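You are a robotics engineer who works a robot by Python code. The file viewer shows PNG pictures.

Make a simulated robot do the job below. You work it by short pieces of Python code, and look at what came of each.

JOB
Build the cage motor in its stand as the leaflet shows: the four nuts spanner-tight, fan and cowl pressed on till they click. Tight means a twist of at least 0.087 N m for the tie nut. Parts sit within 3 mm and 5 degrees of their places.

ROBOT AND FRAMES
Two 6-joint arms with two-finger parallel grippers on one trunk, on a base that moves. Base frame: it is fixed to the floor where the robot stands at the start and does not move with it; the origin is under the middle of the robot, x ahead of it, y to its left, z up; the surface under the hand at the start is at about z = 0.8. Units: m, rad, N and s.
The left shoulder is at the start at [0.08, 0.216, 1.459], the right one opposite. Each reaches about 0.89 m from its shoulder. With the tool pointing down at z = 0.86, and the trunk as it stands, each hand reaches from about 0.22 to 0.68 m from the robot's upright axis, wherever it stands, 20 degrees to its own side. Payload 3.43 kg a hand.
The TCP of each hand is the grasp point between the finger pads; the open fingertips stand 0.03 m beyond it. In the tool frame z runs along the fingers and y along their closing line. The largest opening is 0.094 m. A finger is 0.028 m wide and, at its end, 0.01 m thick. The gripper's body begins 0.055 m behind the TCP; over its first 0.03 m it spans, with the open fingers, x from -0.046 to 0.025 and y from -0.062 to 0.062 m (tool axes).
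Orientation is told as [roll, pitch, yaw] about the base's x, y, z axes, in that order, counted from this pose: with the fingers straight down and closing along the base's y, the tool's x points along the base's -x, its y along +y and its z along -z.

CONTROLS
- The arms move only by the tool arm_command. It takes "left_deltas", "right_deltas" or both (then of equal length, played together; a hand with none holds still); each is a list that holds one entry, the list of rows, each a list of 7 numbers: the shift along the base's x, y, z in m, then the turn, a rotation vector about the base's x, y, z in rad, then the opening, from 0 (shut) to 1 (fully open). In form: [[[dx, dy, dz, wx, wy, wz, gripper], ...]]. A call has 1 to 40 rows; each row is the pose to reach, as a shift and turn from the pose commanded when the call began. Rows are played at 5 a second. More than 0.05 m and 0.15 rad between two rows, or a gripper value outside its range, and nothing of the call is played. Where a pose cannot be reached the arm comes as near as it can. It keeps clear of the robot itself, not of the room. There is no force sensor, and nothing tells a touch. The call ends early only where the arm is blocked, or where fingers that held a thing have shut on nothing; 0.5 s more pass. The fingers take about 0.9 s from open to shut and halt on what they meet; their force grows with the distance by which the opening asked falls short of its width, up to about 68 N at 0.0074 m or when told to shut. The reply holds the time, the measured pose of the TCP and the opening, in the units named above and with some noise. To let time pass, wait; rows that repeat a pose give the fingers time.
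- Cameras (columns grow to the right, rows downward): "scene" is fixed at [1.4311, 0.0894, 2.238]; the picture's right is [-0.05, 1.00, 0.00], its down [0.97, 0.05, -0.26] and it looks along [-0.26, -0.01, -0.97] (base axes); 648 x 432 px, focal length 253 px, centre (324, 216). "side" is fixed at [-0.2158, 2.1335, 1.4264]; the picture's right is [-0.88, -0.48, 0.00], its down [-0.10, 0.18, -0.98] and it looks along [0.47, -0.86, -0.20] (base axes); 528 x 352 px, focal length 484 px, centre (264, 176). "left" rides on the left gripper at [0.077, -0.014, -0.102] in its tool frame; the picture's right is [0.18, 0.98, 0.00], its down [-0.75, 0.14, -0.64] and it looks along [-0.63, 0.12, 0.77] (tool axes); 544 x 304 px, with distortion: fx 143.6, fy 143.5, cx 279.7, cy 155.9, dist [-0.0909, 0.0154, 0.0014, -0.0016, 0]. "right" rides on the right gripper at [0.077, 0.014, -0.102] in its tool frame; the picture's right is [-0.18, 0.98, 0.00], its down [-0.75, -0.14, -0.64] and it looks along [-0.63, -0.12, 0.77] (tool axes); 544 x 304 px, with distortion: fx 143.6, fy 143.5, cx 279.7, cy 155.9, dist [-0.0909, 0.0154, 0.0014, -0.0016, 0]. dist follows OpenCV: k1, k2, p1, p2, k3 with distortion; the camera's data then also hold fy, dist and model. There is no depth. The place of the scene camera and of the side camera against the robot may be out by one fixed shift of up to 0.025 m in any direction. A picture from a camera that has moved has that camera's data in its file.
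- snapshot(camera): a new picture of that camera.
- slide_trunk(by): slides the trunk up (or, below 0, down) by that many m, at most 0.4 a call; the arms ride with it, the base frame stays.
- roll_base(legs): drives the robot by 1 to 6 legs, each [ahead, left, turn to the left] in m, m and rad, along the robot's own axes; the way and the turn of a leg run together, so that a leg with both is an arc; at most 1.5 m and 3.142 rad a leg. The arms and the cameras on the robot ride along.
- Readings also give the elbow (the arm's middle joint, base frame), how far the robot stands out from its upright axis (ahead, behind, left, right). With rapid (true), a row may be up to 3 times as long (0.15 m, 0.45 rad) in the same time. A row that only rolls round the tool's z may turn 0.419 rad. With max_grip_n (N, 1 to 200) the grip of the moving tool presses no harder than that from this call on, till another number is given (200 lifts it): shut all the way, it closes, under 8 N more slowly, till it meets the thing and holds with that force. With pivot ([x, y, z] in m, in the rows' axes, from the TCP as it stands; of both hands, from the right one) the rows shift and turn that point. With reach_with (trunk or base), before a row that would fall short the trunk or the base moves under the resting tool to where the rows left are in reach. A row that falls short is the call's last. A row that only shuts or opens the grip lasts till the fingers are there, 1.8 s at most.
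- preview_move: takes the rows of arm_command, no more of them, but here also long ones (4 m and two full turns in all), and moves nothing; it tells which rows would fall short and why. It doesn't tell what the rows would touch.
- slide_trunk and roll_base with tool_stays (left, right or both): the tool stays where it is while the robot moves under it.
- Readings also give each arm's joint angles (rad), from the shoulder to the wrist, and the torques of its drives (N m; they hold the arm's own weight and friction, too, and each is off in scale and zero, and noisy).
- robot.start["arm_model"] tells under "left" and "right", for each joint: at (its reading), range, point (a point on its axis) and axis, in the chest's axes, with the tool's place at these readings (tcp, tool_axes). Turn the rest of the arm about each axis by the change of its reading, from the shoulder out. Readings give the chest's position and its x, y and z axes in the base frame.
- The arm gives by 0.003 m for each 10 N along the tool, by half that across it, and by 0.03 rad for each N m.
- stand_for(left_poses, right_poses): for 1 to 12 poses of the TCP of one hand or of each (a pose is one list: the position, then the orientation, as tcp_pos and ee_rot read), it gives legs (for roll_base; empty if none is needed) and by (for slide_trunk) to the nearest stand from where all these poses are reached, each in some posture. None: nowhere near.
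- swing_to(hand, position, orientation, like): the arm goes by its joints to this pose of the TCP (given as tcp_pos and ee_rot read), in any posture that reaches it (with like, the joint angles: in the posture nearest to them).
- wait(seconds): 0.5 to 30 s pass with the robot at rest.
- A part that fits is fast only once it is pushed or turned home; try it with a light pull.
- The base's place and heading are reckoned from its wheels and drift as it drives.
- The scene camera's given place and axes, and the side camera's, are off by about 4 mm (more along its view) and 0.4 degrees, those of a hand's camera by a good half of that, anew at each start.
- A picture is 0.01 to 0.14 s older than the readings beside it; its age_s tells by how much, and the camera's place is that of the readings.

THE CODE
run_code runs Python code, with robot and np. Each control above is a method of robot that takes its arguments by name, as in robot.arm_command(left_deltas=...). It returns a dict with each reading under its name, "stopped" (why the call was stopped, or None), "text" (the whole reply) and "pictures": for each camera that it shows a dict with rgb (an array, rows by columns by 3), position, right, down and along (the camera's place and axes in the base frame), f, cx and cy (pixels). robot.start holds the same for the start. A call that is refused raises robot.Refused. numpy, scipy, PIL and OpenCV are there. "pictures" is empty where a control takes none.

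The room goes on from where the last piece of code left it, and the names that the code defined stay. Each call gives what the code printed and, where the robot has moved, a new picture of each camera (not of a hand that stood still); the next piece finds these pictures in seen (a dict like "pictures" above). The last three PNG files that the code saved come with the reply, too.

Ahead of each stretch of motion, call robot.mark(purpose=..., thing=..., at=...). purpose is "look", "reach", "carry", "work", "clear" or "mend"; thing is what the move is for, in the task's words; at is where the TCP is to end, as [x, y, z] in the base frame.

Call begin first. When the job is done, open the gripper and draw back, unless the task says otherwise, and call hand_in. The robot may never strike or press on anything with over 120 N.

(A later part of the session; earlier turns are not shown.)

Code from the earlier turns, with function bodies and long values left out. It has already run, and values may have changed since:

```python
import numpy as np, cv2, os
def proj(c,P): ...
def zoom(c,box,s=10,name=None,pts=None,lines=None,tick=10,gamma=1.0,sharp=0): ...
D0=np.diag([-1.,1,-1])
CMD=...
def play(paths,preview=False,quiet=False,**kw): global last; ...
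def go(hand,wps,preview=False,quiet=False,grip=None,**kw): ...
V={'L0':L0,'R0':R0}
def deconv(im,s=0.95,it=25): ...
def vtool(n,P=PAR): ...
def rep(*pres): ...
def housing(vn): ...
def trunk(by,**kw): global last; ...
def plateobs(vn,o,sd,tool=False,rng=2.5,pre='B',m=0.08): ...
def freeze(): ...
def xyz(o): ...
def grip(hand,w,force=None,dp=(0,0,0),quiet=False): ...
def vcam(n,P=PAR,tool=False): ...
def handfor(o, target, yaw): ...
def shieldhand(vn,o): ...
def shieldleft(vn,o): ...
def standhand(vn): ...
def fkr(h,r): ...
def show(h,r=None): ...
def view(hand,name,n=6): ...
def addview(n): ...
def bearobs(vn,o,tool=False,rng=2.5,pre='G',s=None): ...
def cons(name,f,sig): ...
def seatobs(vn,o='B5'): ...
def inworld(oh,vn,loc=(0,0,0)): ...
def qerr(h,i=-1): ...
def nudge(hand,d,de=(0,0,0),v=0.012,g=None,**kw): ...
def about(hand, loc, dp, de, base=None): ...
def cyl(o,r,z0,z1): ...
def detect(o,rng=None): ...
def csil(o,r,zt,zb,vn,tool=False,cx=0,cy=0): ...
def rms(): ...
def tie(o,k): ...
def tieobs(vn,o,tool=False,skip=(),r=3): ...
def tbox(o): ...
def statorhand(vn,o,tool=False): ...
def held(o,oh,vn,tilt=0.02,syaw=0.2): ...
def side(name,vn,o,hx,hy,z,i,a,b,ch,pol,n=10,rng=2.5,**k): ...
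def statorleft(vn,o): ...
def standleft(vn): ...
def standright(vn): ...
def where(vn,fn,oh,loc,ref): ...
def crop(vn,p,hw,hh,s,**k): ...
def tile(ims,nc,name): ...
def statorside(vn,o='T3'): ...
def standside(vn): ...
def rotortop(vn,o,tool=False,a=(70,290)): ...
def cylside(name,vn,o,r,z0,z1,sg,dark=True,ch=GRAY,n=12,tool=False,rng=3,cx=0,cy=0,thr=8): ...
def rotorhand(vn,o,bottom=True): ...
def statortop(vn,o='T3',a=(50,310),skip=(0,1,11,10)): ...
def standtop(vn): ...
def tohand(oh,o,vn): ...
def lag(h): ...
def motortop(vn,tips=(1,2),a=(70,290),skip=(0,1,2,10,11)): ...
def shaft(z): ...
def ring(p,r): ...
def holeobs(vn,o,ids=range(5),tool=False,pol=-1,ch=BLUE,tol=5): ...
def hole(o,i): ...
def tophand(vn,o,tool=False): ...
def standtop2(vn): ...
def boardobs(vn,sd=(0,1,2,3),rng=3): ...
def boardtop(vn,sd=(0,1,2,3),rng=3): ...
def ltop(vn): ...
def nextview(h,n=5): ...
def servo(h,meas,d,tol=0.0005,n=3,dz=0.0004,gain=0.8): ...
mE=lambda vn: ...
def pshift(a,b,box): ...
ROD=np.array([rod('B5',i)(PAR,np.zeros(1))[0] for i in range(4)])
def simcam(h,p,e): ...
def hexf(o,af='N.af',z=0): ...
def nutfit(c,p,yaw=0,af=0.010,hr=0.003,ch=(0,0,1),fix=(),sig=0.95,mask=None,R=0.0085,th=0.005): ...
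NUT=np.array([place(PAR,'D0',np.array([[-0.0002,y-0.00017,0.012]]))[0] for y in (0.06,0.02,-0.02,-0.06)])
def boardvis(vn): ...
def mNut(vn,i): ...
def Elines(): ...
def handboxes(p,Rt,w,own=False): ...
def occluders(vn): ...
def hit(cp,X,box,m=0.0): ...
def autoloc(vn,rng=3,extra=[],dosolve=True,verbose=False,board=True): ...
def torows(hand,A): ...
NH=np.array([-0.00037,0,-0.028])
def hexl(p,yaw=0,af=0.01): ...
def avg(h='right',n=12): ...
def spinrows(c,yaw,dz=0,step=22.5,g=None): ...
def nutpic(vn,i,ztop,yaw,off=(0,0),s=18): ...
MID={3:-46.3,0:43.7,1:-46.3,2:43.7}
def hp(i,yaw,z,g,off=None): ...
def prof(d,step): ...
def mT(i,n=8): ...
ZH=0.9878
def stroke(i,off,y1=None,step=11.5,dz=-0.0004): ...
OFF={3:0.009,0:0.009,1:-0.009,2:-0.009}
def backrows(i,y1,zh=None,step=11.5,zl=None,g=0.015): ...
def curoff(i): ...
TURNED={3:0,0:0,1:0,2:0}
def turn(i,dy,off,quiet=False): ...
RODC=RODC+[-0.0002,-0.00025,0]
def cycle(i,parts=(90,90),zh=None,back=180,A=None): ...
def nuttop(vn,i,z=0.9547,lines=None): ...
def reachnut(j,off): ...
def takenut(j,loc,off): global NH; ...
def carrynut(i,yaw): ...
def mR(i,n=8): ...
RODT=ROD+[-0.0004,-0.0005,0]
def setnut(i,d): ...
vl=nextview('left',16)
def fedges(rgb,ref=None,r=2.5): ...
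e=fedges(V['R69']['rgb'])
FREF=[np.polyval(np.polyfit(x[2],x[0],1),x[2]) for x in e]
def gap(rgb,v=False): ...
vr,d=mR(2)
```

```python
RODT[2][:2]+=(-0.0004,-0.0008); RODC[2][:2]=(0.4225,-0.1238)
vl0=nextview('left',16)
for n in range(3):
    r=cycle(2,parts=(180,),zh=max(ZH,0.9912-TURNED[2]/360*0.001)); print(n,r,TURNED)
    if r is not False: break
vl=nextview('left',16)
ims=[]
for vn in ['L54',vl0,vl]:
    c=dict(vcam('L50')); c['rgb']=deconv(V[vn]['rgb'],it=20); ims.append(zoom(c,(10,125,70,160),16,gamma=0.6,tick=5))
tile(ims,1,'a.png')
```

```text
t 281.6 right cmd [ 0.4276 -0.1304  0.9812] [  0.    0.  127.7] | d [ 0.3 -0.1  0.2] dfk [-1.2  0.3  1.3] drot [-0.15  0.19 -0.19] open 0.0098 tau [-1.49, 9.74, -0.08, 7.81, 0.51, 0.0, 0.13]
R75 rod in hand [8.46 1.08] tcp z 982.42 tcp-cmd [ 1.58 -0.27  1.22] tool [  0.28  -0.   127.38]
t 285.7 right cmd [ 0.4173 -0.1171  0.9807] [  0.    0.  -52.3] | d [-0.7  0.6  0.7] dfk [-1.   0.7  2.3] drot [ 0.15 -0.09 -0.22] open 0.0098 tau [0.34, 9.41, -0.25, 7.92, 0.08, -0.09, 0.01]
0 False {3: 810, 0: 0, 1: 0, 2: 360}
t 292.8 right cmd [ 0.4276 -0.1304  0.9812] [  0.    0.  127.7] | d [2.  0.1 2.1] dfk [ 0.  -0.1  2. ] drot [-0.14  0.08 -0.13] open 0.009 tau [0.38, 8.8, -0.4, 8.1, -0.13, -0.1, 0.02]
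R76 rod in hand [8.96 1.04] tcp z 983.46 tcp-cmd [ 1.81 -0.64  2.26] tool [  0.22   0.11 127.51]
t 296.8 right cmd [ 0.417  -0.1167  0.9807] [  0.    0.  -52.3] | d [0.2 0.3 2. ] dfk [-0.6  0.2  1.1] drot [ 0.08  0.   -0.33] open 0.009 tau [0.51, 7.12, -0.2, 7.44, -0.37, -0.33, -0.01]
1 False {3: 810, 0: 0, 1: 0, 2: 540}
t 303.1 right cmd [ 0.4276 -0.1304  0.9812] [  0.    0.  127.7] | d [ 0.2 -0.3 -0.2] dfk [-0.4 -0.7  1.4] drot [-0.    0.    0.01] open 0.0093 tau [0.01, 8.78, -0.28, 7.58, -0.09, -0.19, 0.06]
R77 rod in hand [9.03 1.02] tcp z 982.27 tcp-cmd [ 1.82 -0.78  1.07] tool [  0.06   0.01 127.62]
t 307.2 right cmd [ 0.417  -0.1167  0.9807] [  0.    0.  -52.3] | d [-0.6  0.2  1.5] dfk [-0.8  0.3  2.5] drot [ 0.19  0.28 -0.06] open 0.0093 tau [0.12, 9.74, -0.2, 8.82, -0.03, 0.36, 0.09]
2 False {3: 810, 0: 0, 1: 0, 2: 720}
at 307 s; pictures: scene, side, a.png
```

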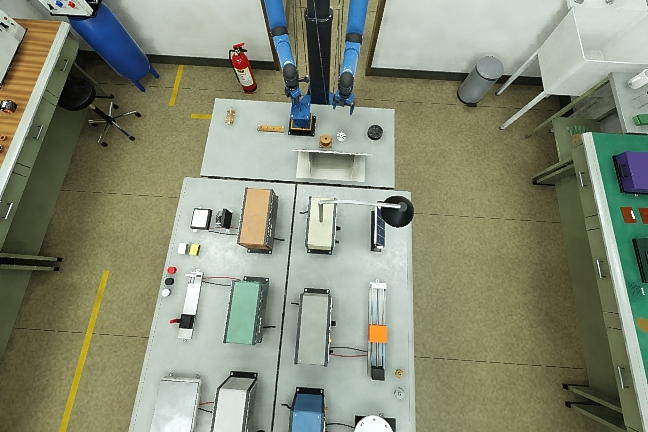

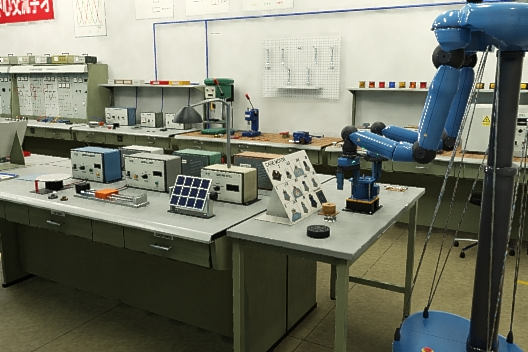

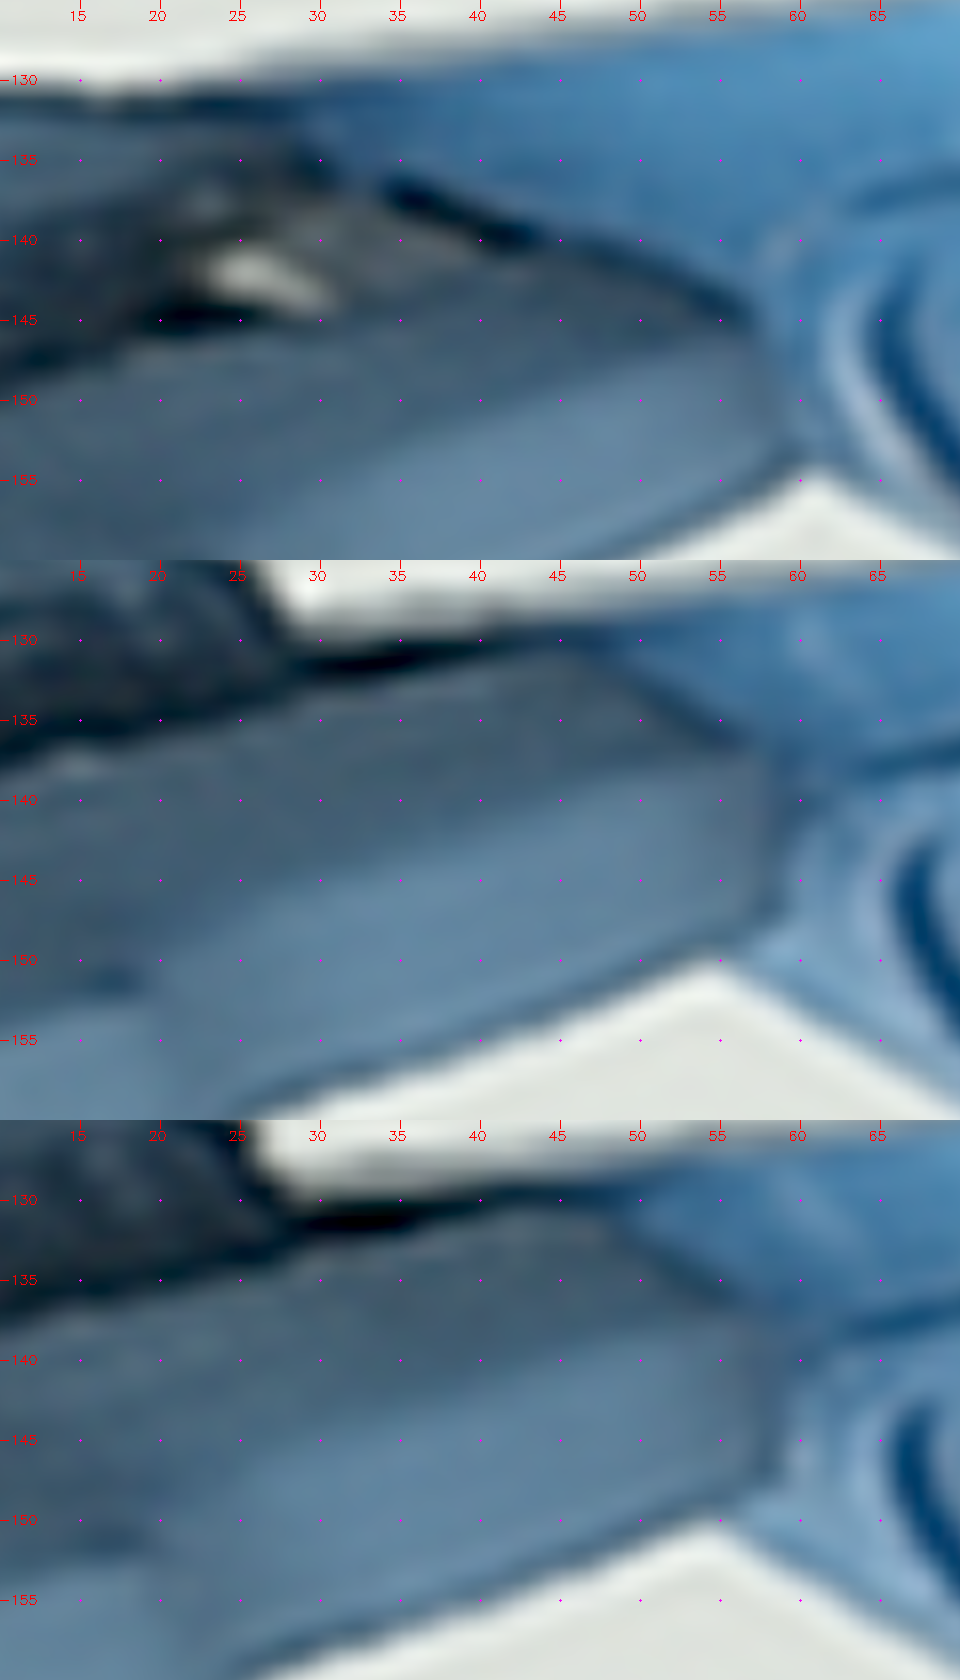

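```python
LV={0:[],1:[],2:['L54'],3:[]}
def cycle(i,parts=(90,90),zh=None,back=180,A=None):
    zh=max(ZH,0.9912-TURNED[i]/360*0.001) if zh is None else zh
    play({'right':backrows(i,CMD['right']['e'][2]+back,zh) if A is None else A},quiet=True)
    grip('right',0,force=4,quiet=True); w0=last['right_opening']
    vr,loc=mT(i); off=-loc[0]; LV[i].append(nextview('left',12))
    if not(0.0088<w0<0.0118 and 0.006<abs(off)<0.0115): print('check grip',w0); return None
    for dy in parts:
        w=turn(i,dy,off,quiet=True); print('  turned',TURNED[i],'open',w0,'->',w,'tau',last['right_joint torques'])
        if w>max(0.0099,min(w0,0.0101)) or w<0.0088: print('SEATED?',w); return True
    return False
def lstrip(i,box,s=12,nc=2):
    ims=[]
    for vn in LV[i]:
        c=dict(vcam('L50')); c['rgb']=deconv(V[vn]['rgb'],it=20); ims.append(zoom(c,box,s,gamma=0.6,tick=5))
    tile(ims,nc,'a.png')
ZL=0.9805
for n in range(3):
    r=cycle(2,parts=(180,))
    if r is not False: break
lstrip(2,(14,130,54,152))
```

```text
R78 rod in hand [8.59 1.43] tcp z 982.23 tcp-cmd [ 1.86 -0.18  1.73] tool [  0.07   0.04 127.51]
  turned 900 open 0.0096 -> 0.0097 tau [0.47, 9.56, -0.26, 7.79, -0.33, 0.14, 0.07]
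R79 rod in hand [7.41 1.87] tcp z 981.02 tcp-cmd [1.6  1.16 0.52] tool [  0.38   0.11 127.74]
  turned 1080 open 0.0093 -> 0.0093 tau [0.66, 8.81, -0.24, 7.16, -0.79, 0.17, 0.11]
R80 rod in hand [8.53 1.87] tcp z 980.8 tcp-cmd [2.24 0.15 0.3 ] tool [  0.2   -0.03 127.57]
  turned 1260 open 0.0098 -> 0.0098 tau [-0.07, 8.37, 0.01, 7.47, -0.01, 0.3, 0.07]
at 339 s; pictures: scene, side, a.png
```

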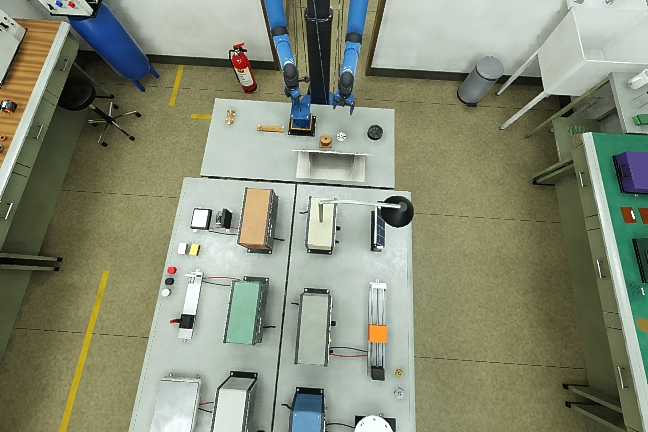

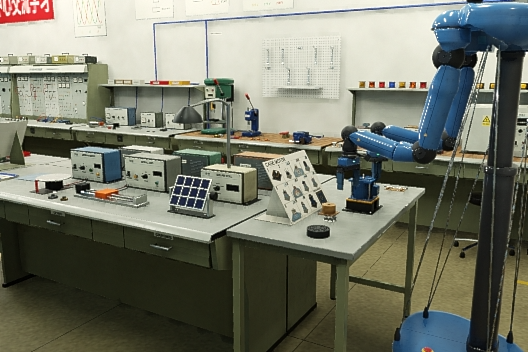

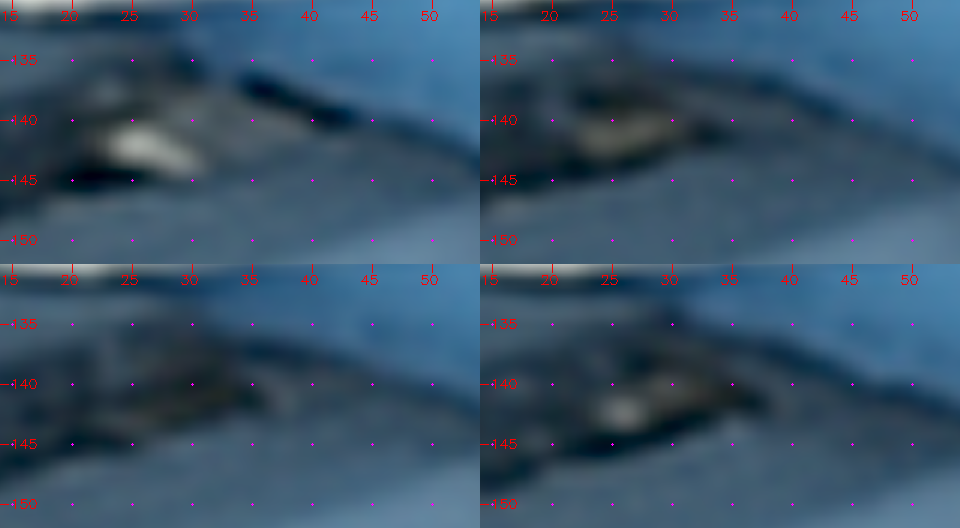

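```python
ZL=0.981
for n in range(4):
    r=cycle(2)
    if r is not False: break
lstrip(2,(14,130,54,152))
```

```text
R81 rod in hand [8.08 1.65] tcp z 982.37 tcp-cmd [1.68 0.35 1.37] tool [ -0.03   0.08 127.59]
  turned 1350 open 0.0095 -> 0.0095 tau [1.46, 6.1, 0.07, 7.56, -0.64, -0.89, 0.11]
  turned 1440 open 0.0095 -> 0.0095 tau [-0.49, 7.2, -0.27, 6.32, -0.05, -0.34, 0.07]
R82 rod in hand [8.37 1.52] tcp z 982.26 tcp-cmd [1.81 0.1  1.26] tool [  0.13   0.1  127.56]
  turned 1530 open 0.0095 -> 0.0098 tau [-0.55, 5.8, -0.34, 6.52, 0.36, -0.53, 0.03]
  turned 1620 open 0.0095 -> 0.0098 tau [0.85, 6.63, -0.11, 6.28, -0.39, -0.81, 0.09]
R83 rod in hand [7.72 1.58] tcp z 982.93 tcp-cmd [1.54 0.68 1.93] tool [  0.28   0.06 127.64]
  turned 1710 open 0.0094 -> 0.0107 tau [-0.01, 7.18, -0.08, 6.84, -0.21, 0.01, 0.04]
SEATED? 0.0107
at 371 s; pictures: scene, right, side, a.png
```

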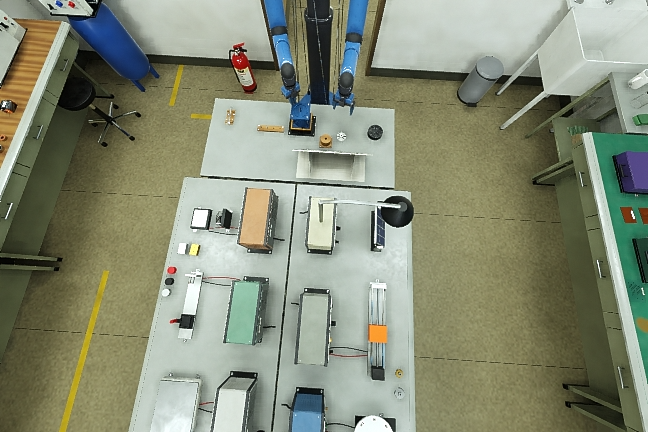

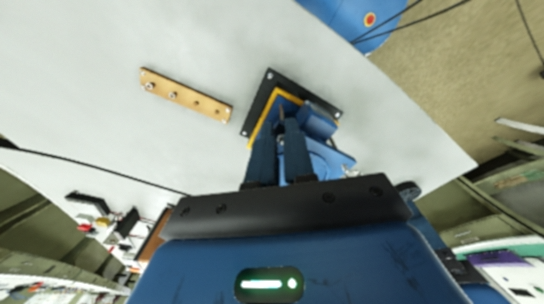

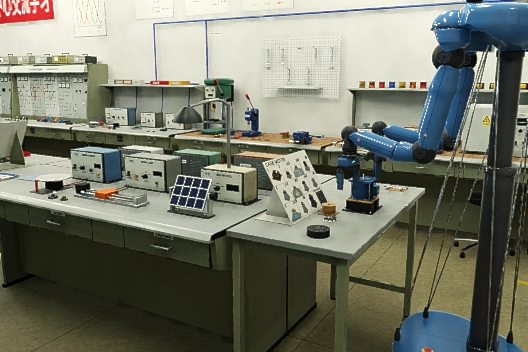

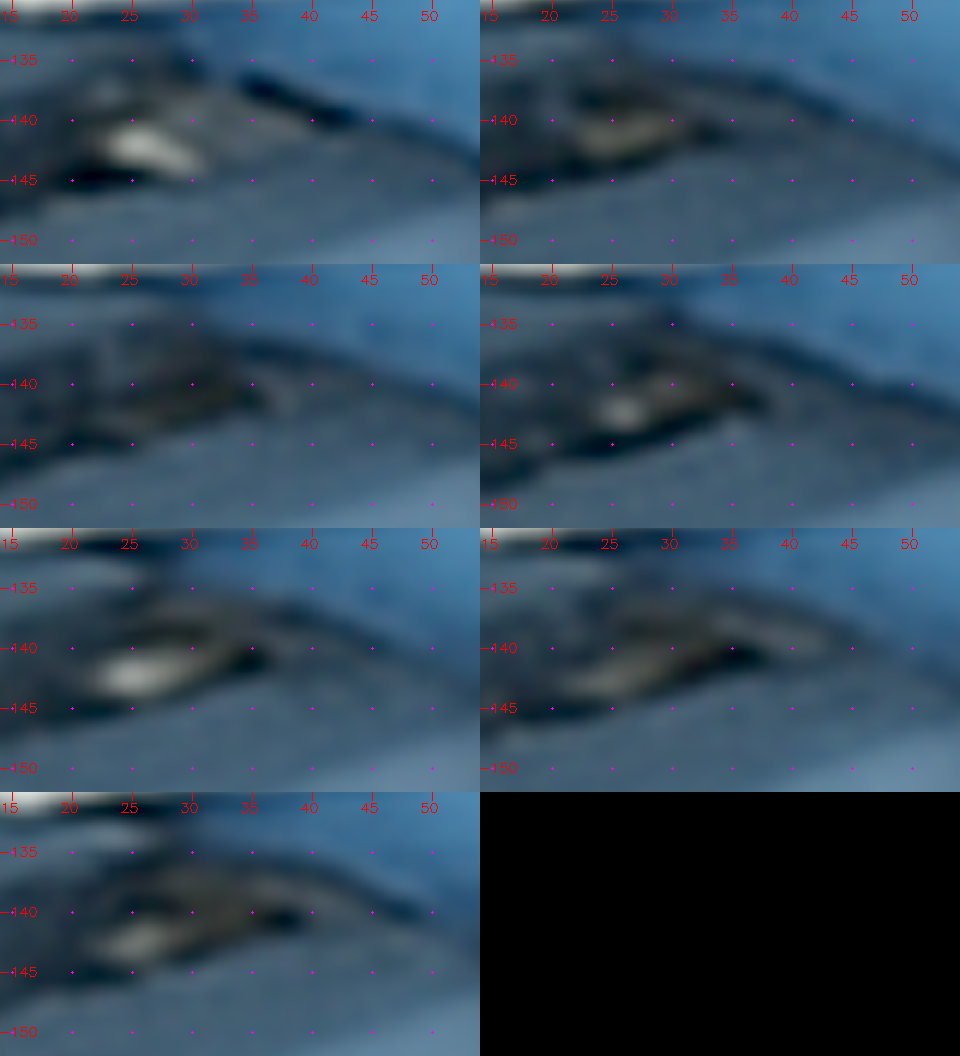

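```python
robot.mark(purpose='clear',thing='nut',at=[0.434,-0.121,1.002])
grip('right',0.022)
c=CMD['right']; go('right',[(c['p']+[0,0,0.017],None,None),((0.436,-0.120,1.002),(0,0,25),None)],v=0.06,blend=0.005)
vr,loc=mT(2,24); NV2=vr; vl=nextview('left',24); autoloc(vl); print(vl)
c=dict(vcam(vl)); c['rgb']=deconv(V[vl]['rgb'],it=20)
tile([nuttop(vr,2),zoom(c,(16,120,56,160),12,gamma=0.8,tick=5,lines=[hexl(np.r_[RODT[2][:2],z],20) for z in (0.9497,0.9547)])],2,'b.png')
vr,loc=reachnut(2,OFF[0])
crop(vr,NUT[2],50,35,10,name='a.png',sharp=0.5);
```

```text
t 371.7 right cmd [ 0.4164 -0.1285  0.9808] [ 0.   0.  37.7] | d [1.1 1.1 1.5] dfk [1.6 1.1 3.4] drot [-0.08 -0.15 -0.03] open 0.022 tau [-0.04, 7.88, -0.11, 7.2, 0.02, -0.25, 0.06]
t 373.3 right cmd [ 0.436 -0.12   1.002] [ 0.  0. 25.] | d [-0.8  0.4  2.3] dfk [0.6 0.2 2. ] drot [-0.16 -0.06 -0.07] open 0.022 tau [0.2, 8.98, -0.28, 6.98, 0.07, -0.14, 0.03]
R84 rod in hand [-13.78   0.87] tcp z 1003.52 tcp-cmd [-0.1   0.54  1.52] tool [-0.18  0.06 24.92]
L63
t 376.2 right cmd [ 0.513  -0.3015  0.856 ] [ 0.   0.  -1.3] | d [-1.   0.6  0.9] dfk [0.2 0.4 1.6] drot [-0.13 -0.09  0.01] open 0.022 tau [-0.52, 12.81, -0.16, 6.51, 0.04, -0.17, 0.11]
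R85 nut [ 503.89 -301.59  823.01] yaw -8.5 hr 3.12 in hand [ -7.75  -0.22 -35.36] tool [-0.13 -0.03 -1.24]
t 377.3 right cmd [ 0.5138 -0.3016  0.8462] [ 0.   0.  -1.3] | d [-0.1 -1.3  1.8] dfk [ 0.3 -0.1  1.8] drot [-0.14 -0.1   0.07] open 0.022 tau [0.0, 12.71, -0.3, 6.41, 0.03, -0.14, 0.05]
R86 nut [ 504.82 -301.74  823.01] yaw -2.3 hr 3.74 in hand [ -8.29   0.44 -25.9 ] tool [-0.16 -0.06 -1.21]
at 377 s; pictures: scene, right, side, b.png, a.png
```

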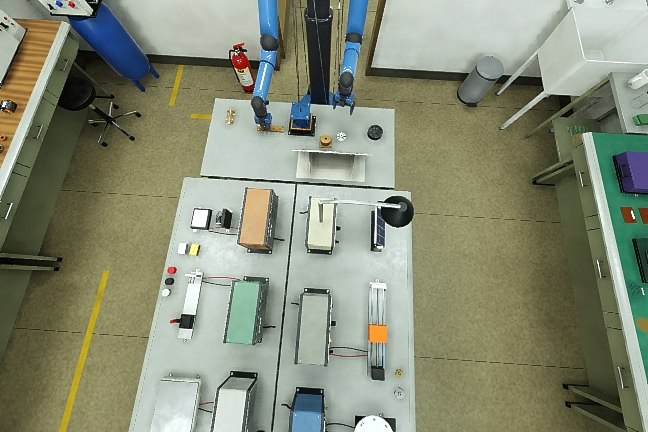

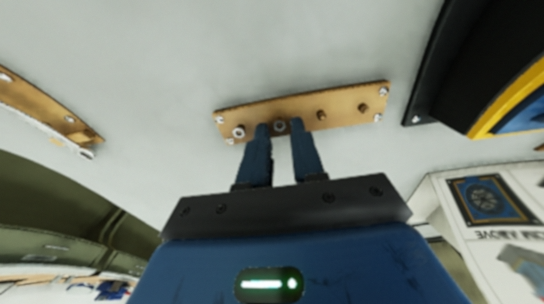

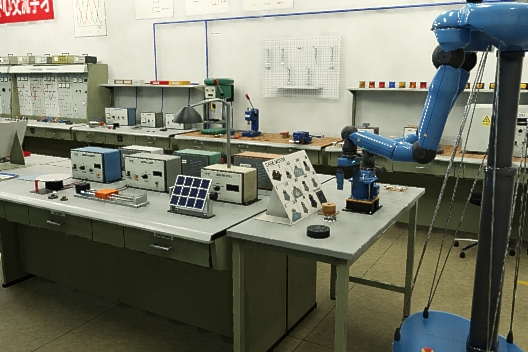

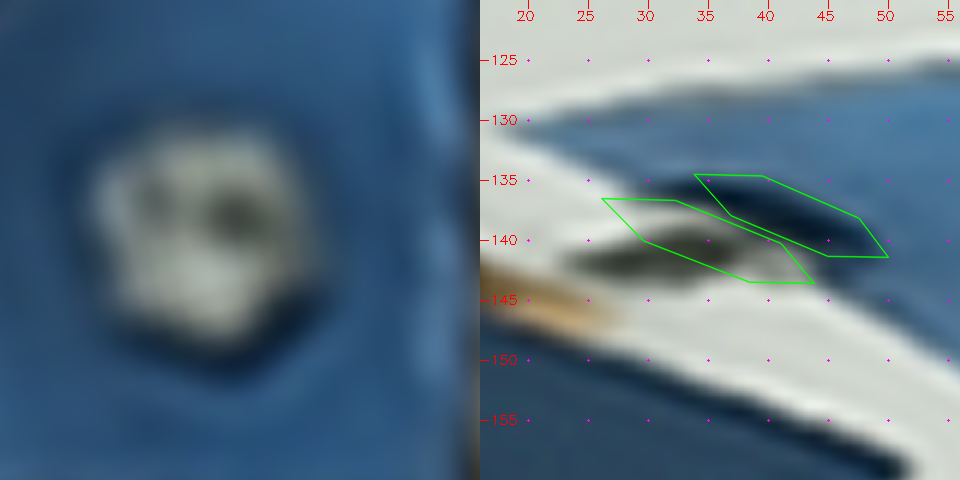

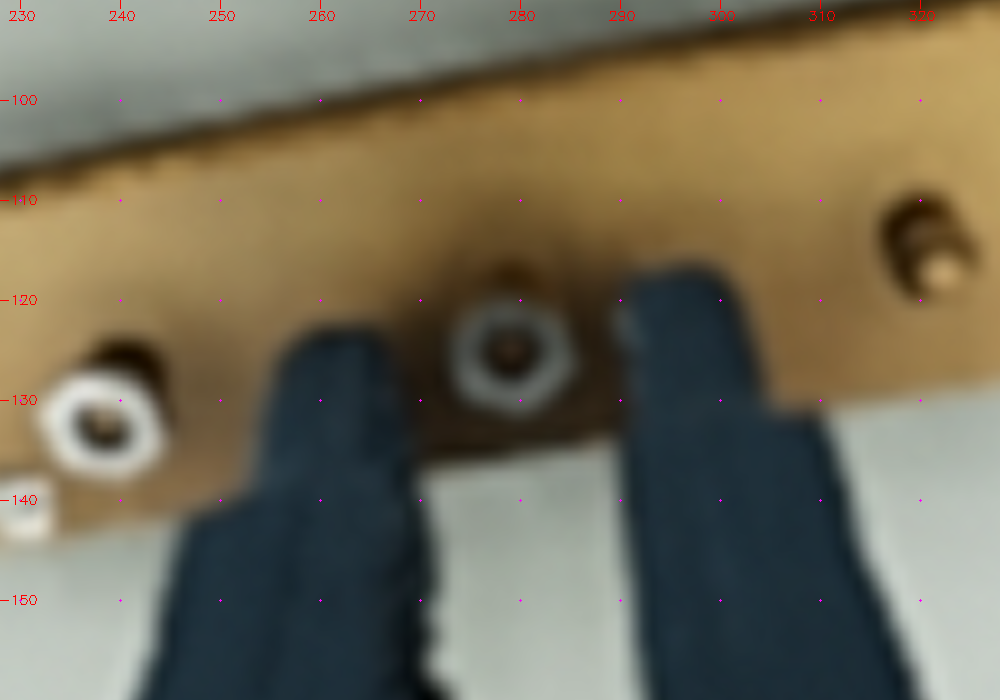

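```python
RODT[2][:2]=ROD[2][:2]+(-0.0004,0.0003)
grip('right',0,force=22,dp=(0,0.0002,-0.0016))
vr=nextview('right',16); boardvis(vr); p,Rt=vtool(vr); l=(Rt@D0).T@(NUT[2]-p); print(vr,'held at',(l*1000).round(2),gap(V[vr]['rgb'])); rep('v'+vr,'vR86','vR85')
NH=np.array([l[0],0,l[2]-0.005])
c=vcam(vr,tool='H'); c['rgb']=np.clip(deconv(c['rgb'],it=15).astype(float)*2,0,255).astype(np.uint8)
tile([zoom(c,(264,110,294,140),18,gamma=0.7,tick=5,lines=L) for L in (None,[hexl(NH+[0,0,.005]),ring(NH+[0,0,.005],.003)])],2,'a.png')
```

```text
t 378.4 right cmd [ 0.5138 -0.3014  0.8446] [ 0.   0.  -1.3] | d [ 1.1 -0.3  0.1] dfk [ 1.5 -0.3  1.4] drot [-0.19 -0.09 -0.09] open 0.0095 tau [0.31, 11.85, -0.31, 6.5, 0.03, -0.33, 0.0]
R87 held at [-10.25  -0.72 -23.6 ] 10.68661511004756
vR87 x=-1.34(0.09) y=0.15(0.13) z=0.79(0.12) a=0.01(0.06) b=0.05(0.07) c=0.06(0.05)
vR86 x=-0.76(0.09) y=-0.33(0.13) z=0.90(0.13) a=-0.00(0.06) b=0.02(0.07) c=0.04(0.05)
vR85 x=-1.23(0.10) y=-0.33(0.14) z=0.63(0.14) a=-0.01(0.06) b=0.03(0.07) c=0.06(0.05)
at 378 s; pictures: scene, right, side, a.png
```

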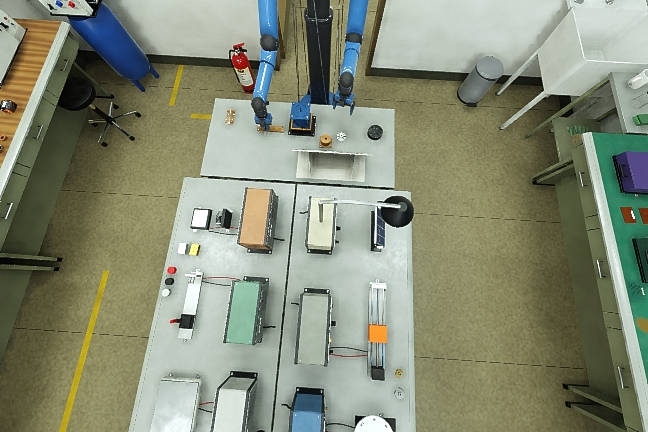

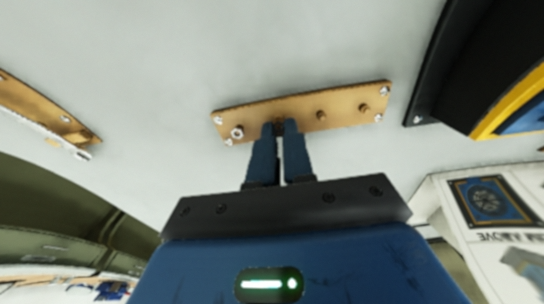

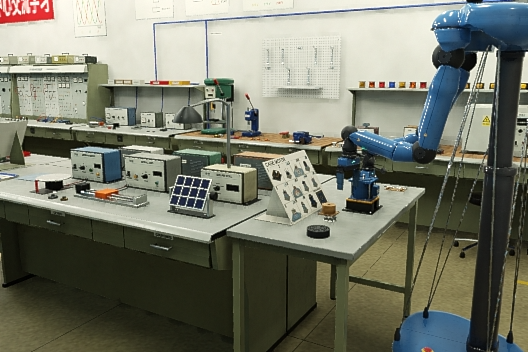

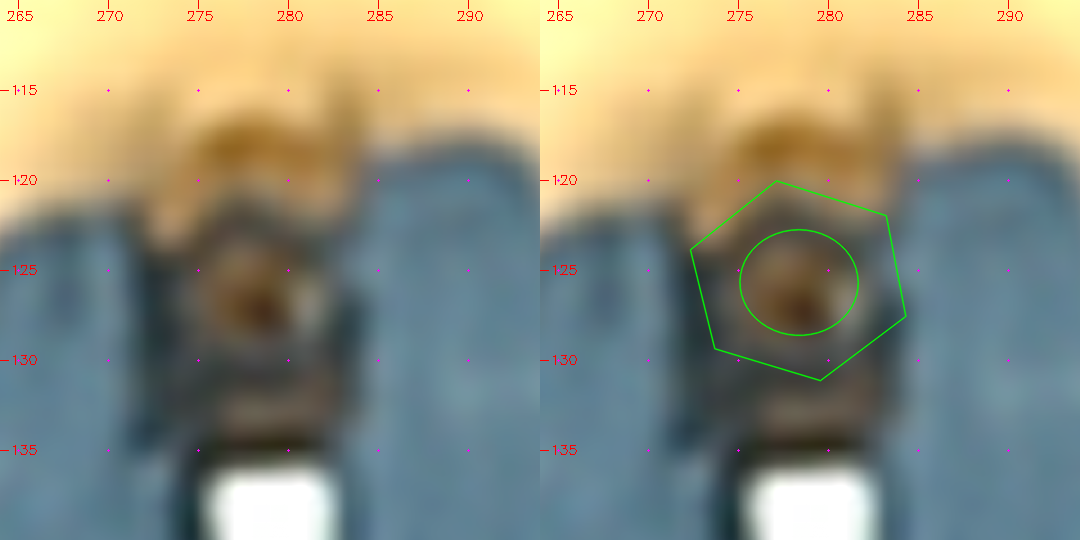

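```python
NH[0]=-0.0095
carrynut(0,MID[0]+84); vr,d=mR(0,12)
c=vcam(vr); c['rgb']=deconv(c['rgb'],it=15); u=proj(c,RODT[0][None])[0].round()
p,Rt=vtool(vr); nb=p+Rt@D0@NH
tile([zoom(c,(u[0]-16,u[1]-18,u[0]+16,u[1]+14),18,gamma=0.6,tick=5,lines=L) for L in (None,[ring(RODT[0],.003),ring(np.r_[RODT[0][:2],0.9497],.004),hexl(nb+[0,0,.005],127.7)])],2,'a.png')
vl=nextview('left',8); zoom(vcam(vl),(0,80,240,304),4,'b.png',sharp=0.5,gamma=0.8);
```

```text
22 min z past plate edge 1.0133980744556486
t 383.1 right cmd [ 0.5066 -0.0306  0.9941] [  0.    0.  127.7] | d [-1.2  0.8  1.3] dfk [0.3 0.3 2.6] drot [-0.07 -0.1  -0.24] open 0.009 tau [0.37, 12.78, -0.13, 7.38, 0.09, -0.08, 0.06]
R88 nut bottom - rod tip [-1.04 -2.16  6.05] tcp-cmd [-0.18 -2.41  2.03] tool [  0.06   0.15 127.49]
at 383 s; pictures: scene, right, side, a.png, b.png
```

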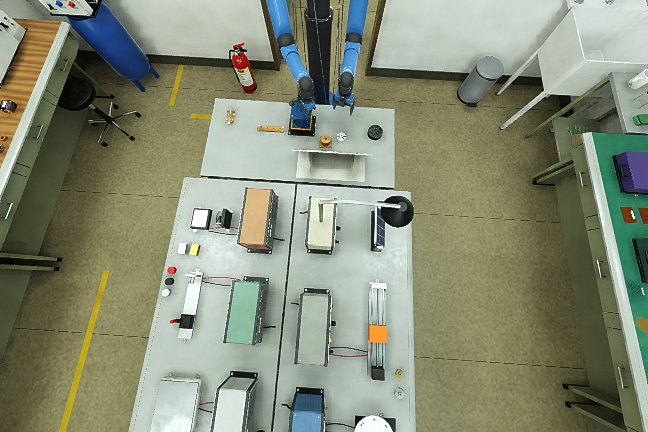

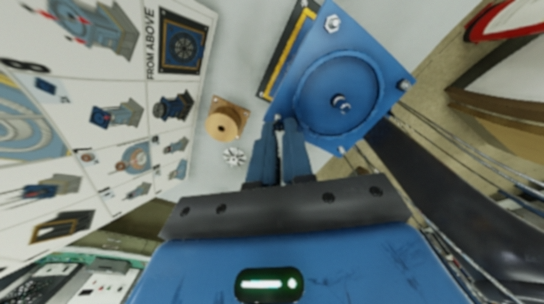

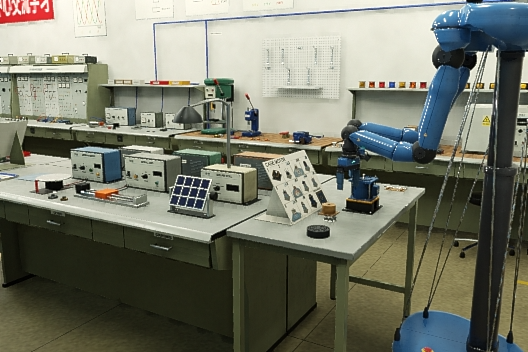

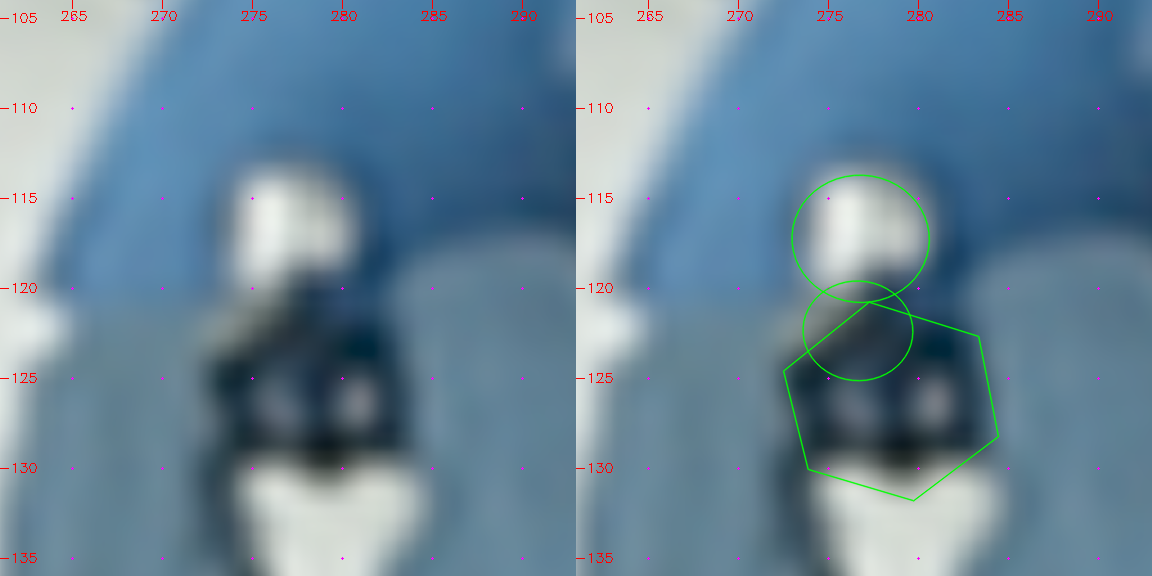

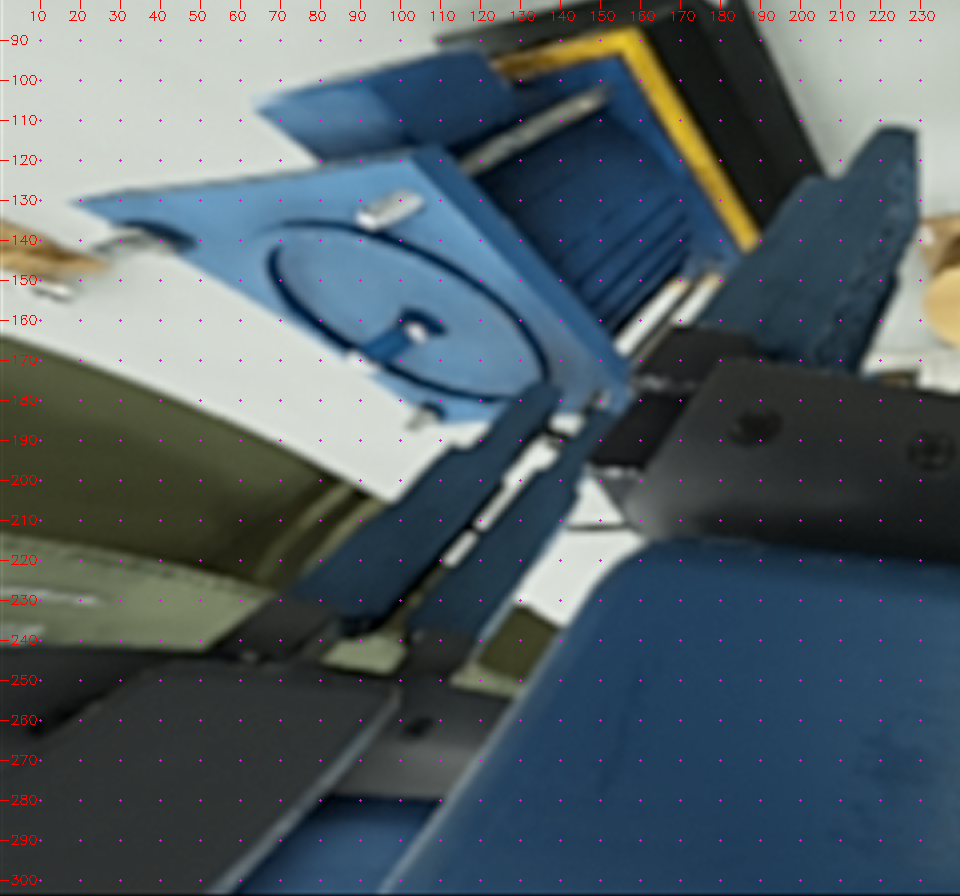

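```python
RODT[0][:2]+=(-0.0004,-0.0004); d[:2]+=0.0004
vr,d=setnut(0,d)
c=vcam(vr); c['rgb']=deconv(c['rgb'],it=15); u=proj(c,RODT[0][None])[0].round()
p,Rt=vtool(vr); nb=p+Rt@D0@NH
tile([zoom(c,(u[0]-16,u[1]-18,u[0]+16,u[1]+14),18,gamma=0.6,tick=5,lines=L) for L in (None,[ring(RODT[0],.003),ring(np.r_[RODT[0][:2],0.9497],.004),hexl(nb+[0,0,.005],127.7)])],2,'a.png')
```

```text
t 384.3 right cmd [ 0.5071 -0.0294  0.9892] [  0.    0.  127.7] | d [ 0.2 -0.6  0.6] dfk [ 0.9 -0.8  1. ] drot [-0.05  0.1   0.01] open 0.009 tau [0.24, 13.5, -0.21, 7.1, 0.03, -0.16, 0.04]
R89 nut bottom - rod tip [ 0.93 -1.53  0.2 ] tcp-cmd [ 0.94 -3.46  1.04] tool [  0.11   0.07 127.79]
t 384.9 right cmd [ 0.5065 -0.0285  0.9887] [  0.    0.  127.7] | d [-0.1  0.8  0.8] dfk [ 0.3 -0.6  1.2] drot [-0.15  0.06 -0.01] open 0.009 tau [-0.37, 12.77, -0.17, 7.3, 0.01, -0.15, 0.08]
R90 nut bottom - rod tip [-0.16  0.1  -0.3 ] tcp-cmd [ 0.38 -2.71  1.03] tool [  0.11   0.16 127.78]
t 385.9 right cmd [ 0.5066 -0.0285  0.985 ] [  0.    0.  127.7] | d [-0.2  0.4  0.4] dfk [0.3 0.  1.2] drot [-0.01 -0.02  0.01] open 0.009 tau [0.22, 13.28, -0.27, 7.01, -0.05, -0.07, 0.03]
R91 nut bottom - rod tip [ 0.03  0.31 -3.8 ] tcp-cmd [ 0.51 -2.54  1.25] tool [  0.     0.09 127.79]
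t 386.9 right cmd [ 0.5066 -0.0285  0.981 ] [  0.    0.  127.7] | d [-0.9  0.1  0.2] dfk [-0.  -0.1  1.4] drot [-0.01 -0.    0.02] open 0.009 tau [-0.14, 12.43, -0.15, 7.23, -0.07, -0.33, 0.08]
R92 nut bottom - rod tip [-0.73 -0.01 -7.91] tcp-cmd [-0.24 -2.85  1.13] tool [  0.03   0.09 127.8 ]
at 387 s; pictures: scene, right, side, a.png
```

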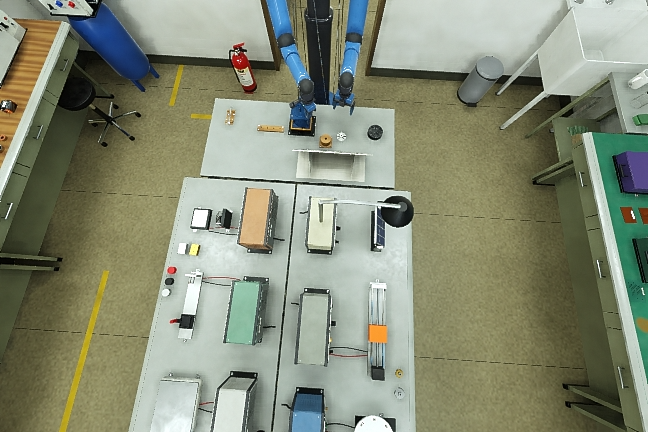

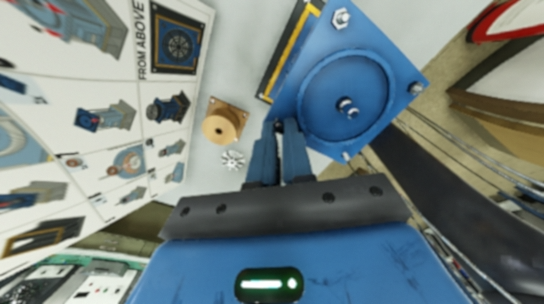

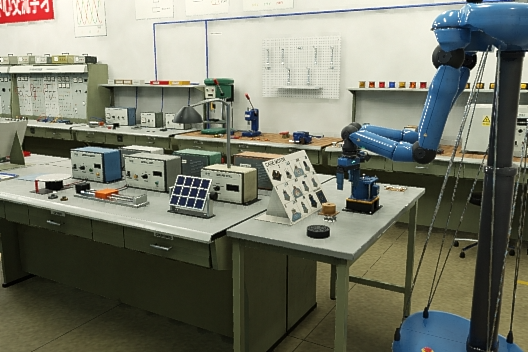

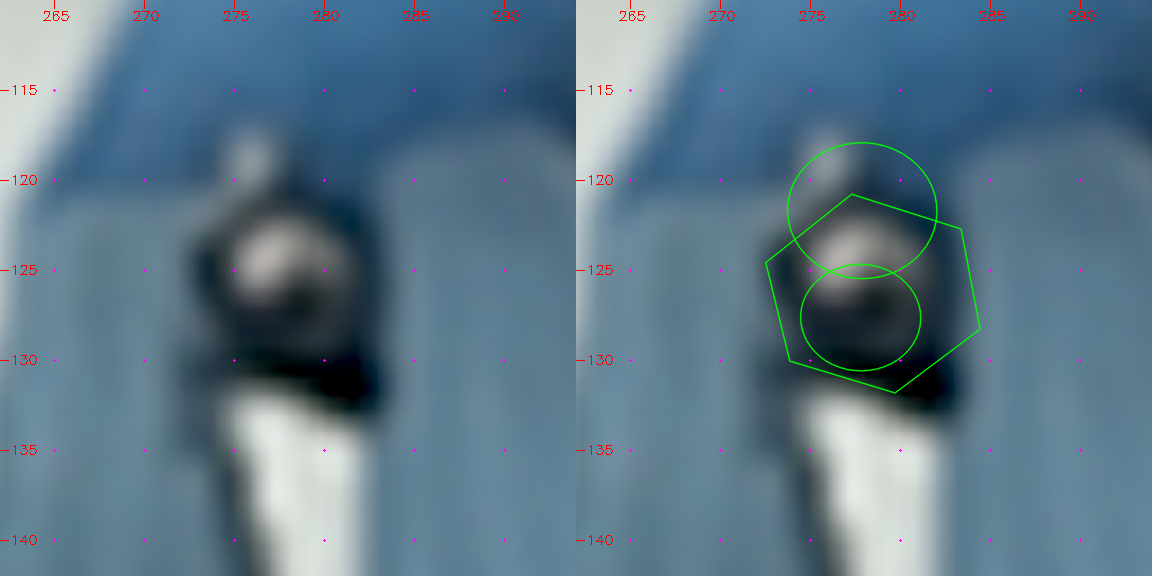

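```python
RODC[0][:2]=(0.5124,-0.0362)
robot.mark(purpose='work',thing='nut',at=[float(x) for x in hp(0,-52.3,0.981,0)[:3]])
def firstturn(i,off,dz):
    c=CMD['right']; y0=c['e'][2]
    A=[np.r_[c['p']+[0,0,dz],c['e'],0]]+[hp(i,y0-180*t,c['p'][2]+dz-0.0005*t,0,off) for t in prof(180,11)]
    play({'right':np.array(A)}); TURNED[i]+=180
firstturn(0,0.0095,-0.0013); vr,d=mR(0)
vl=nextview('left',8); zoom(vcam(vl),(0,80,240,304),4,'b.png',sharp=0.5,gamma=0.8)
for n in range(3):
    r=cycle(0,parts=(180,))
    if r is not False: break
lstrip(0,(130,170,160,195),s=12,nc=3)
```

```text
t 390.9 right cmd [ 0.5182 -0.0437  0.9792] [  0.    0.  -52.3] | d [ 0.9 -2.3  1.4] dfk [ 0.4 -2.3  2. ] drot [-0.06 -0.23 -0.11] open 0.009 tau [-1.94, 13.29, -0.31, 6.66, 0.95, 0.02, 0.11]
R93 nut bottom - rod tip [ 2.17  0.7  -7.98] tcp-cmd [ 2.54 -1.99  2.9 ] tool [  0.17  -0.12 -52.48]
R94 rod in hand [-9.17 -0.42] tcp z 982.24 tcp-cmd [-0.49 -2.33  1.24] tool [ -0.29   0.02 127.8 ]
  turned 360 open 0.0095 -> 0.0095 tau [-2.87, 13.72, -0.28, 7.18, 1.08, -0.48, 0.08]
R95 rod in hand [-7.59 -0.34] tcp z 982.75 tcp-cmd [ 0.72 -3.45  1.75] tool [  0.09  -0.09 127.69]
  turned 540 open 0.0096 -> 0.01 tau [-3.21, 13.4, -0.01, 6.94, 1.15, -0.04, 0.12]
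SEATED? 0.01
at 412 s; pictures: scene, right, side, b.png, a.png
```

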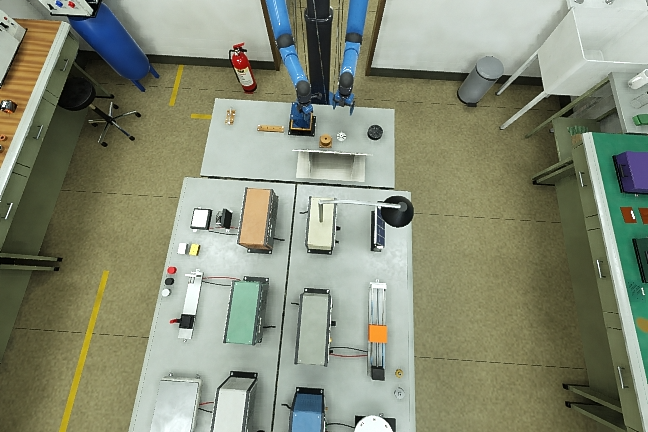

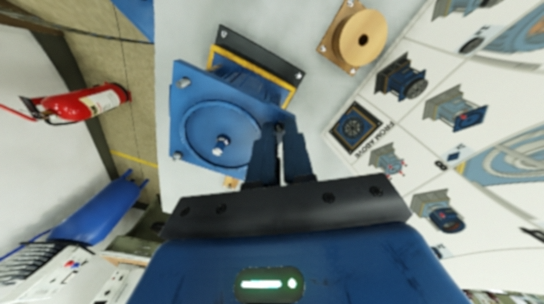

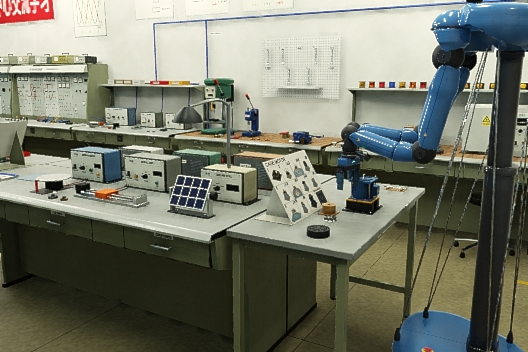

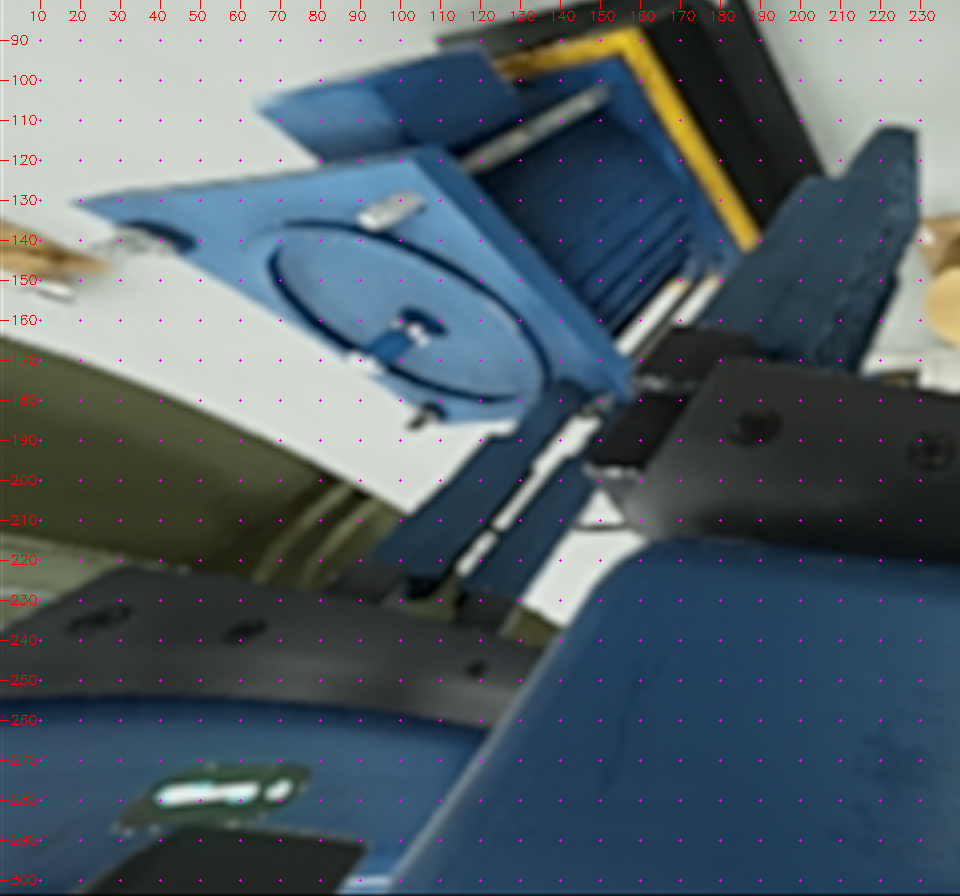

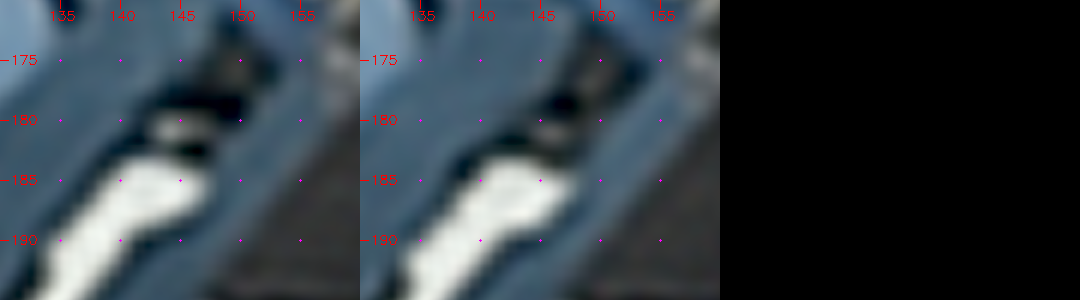

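```python
RODC[0][1]-=0.0008; RODT[0][:2]+=(0.0007,-0.0006)
for n in range(5):
    r=cycle(0,parts=(180,))
    if r is None or last['right_opening']>0.0102 or last['right_opening']<0.0088: break
lstrip(0,(130,170,160,195),s=12,nc=3)
```

```text
R96 rod in hand [-9.08 -0.94] tcp z 983.29 tcp-cmd [-0.04 -2.5   2.29] tool [ -0.03  -0.08 127.98]
  turned 720 open 0.0093 -> 0.0097 tau [-0.27, 14.3, -0.41, 7.03, 0.27, 0.24, 0.07]
R97 rod in hand [-8.63 -1.18] tcp z 982.93 tcp-cmd [ 0.04 -2.84  1.93] tool [  0.12   0.18 127.76]
  turned 900 open 0.0095 -> 0.0095 tau [1.14, 13.83, -0.19, 6.92, -0.19, 0.14, 0.07]
R98 rod in hand [-8.2  -1.12] tcp z 982.78 tcp-cmd [ 0.38 -3.25  1.78] tool [ -0.01  -0.04 127.73]
  turned 1080 open 0.0095 -> 0.0096 tau [-1.29, 14.6, -0.17, 8.19, 0.43, 0.2, 0.13]
R99 rod in hand [-9.36 -1.05] tcp z 981.85 tcp-cmd [-0.29 -2.3   0.85] tool [ -0.03  -0.02 127.8 ]
  turned 1260 open 0.0089 -> 0.0097 tau [1.18, 15.34, -0.2, 8.67, -0.36, 0.42, 0.1]
R100 rod in hand [-9.8  -0.87] tcp z 981.38 tcp-cmd [-0.46 -1.77  0.38] tool [  0.01   0.16 127.79]
  turned 1440 open 0.0093 -> 0.0093 tau [1.2, 15.15, -0.08, 8.68, -0.23, -0.02, 0.25]
at 465 s; pictures: scene, side, a.png
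```

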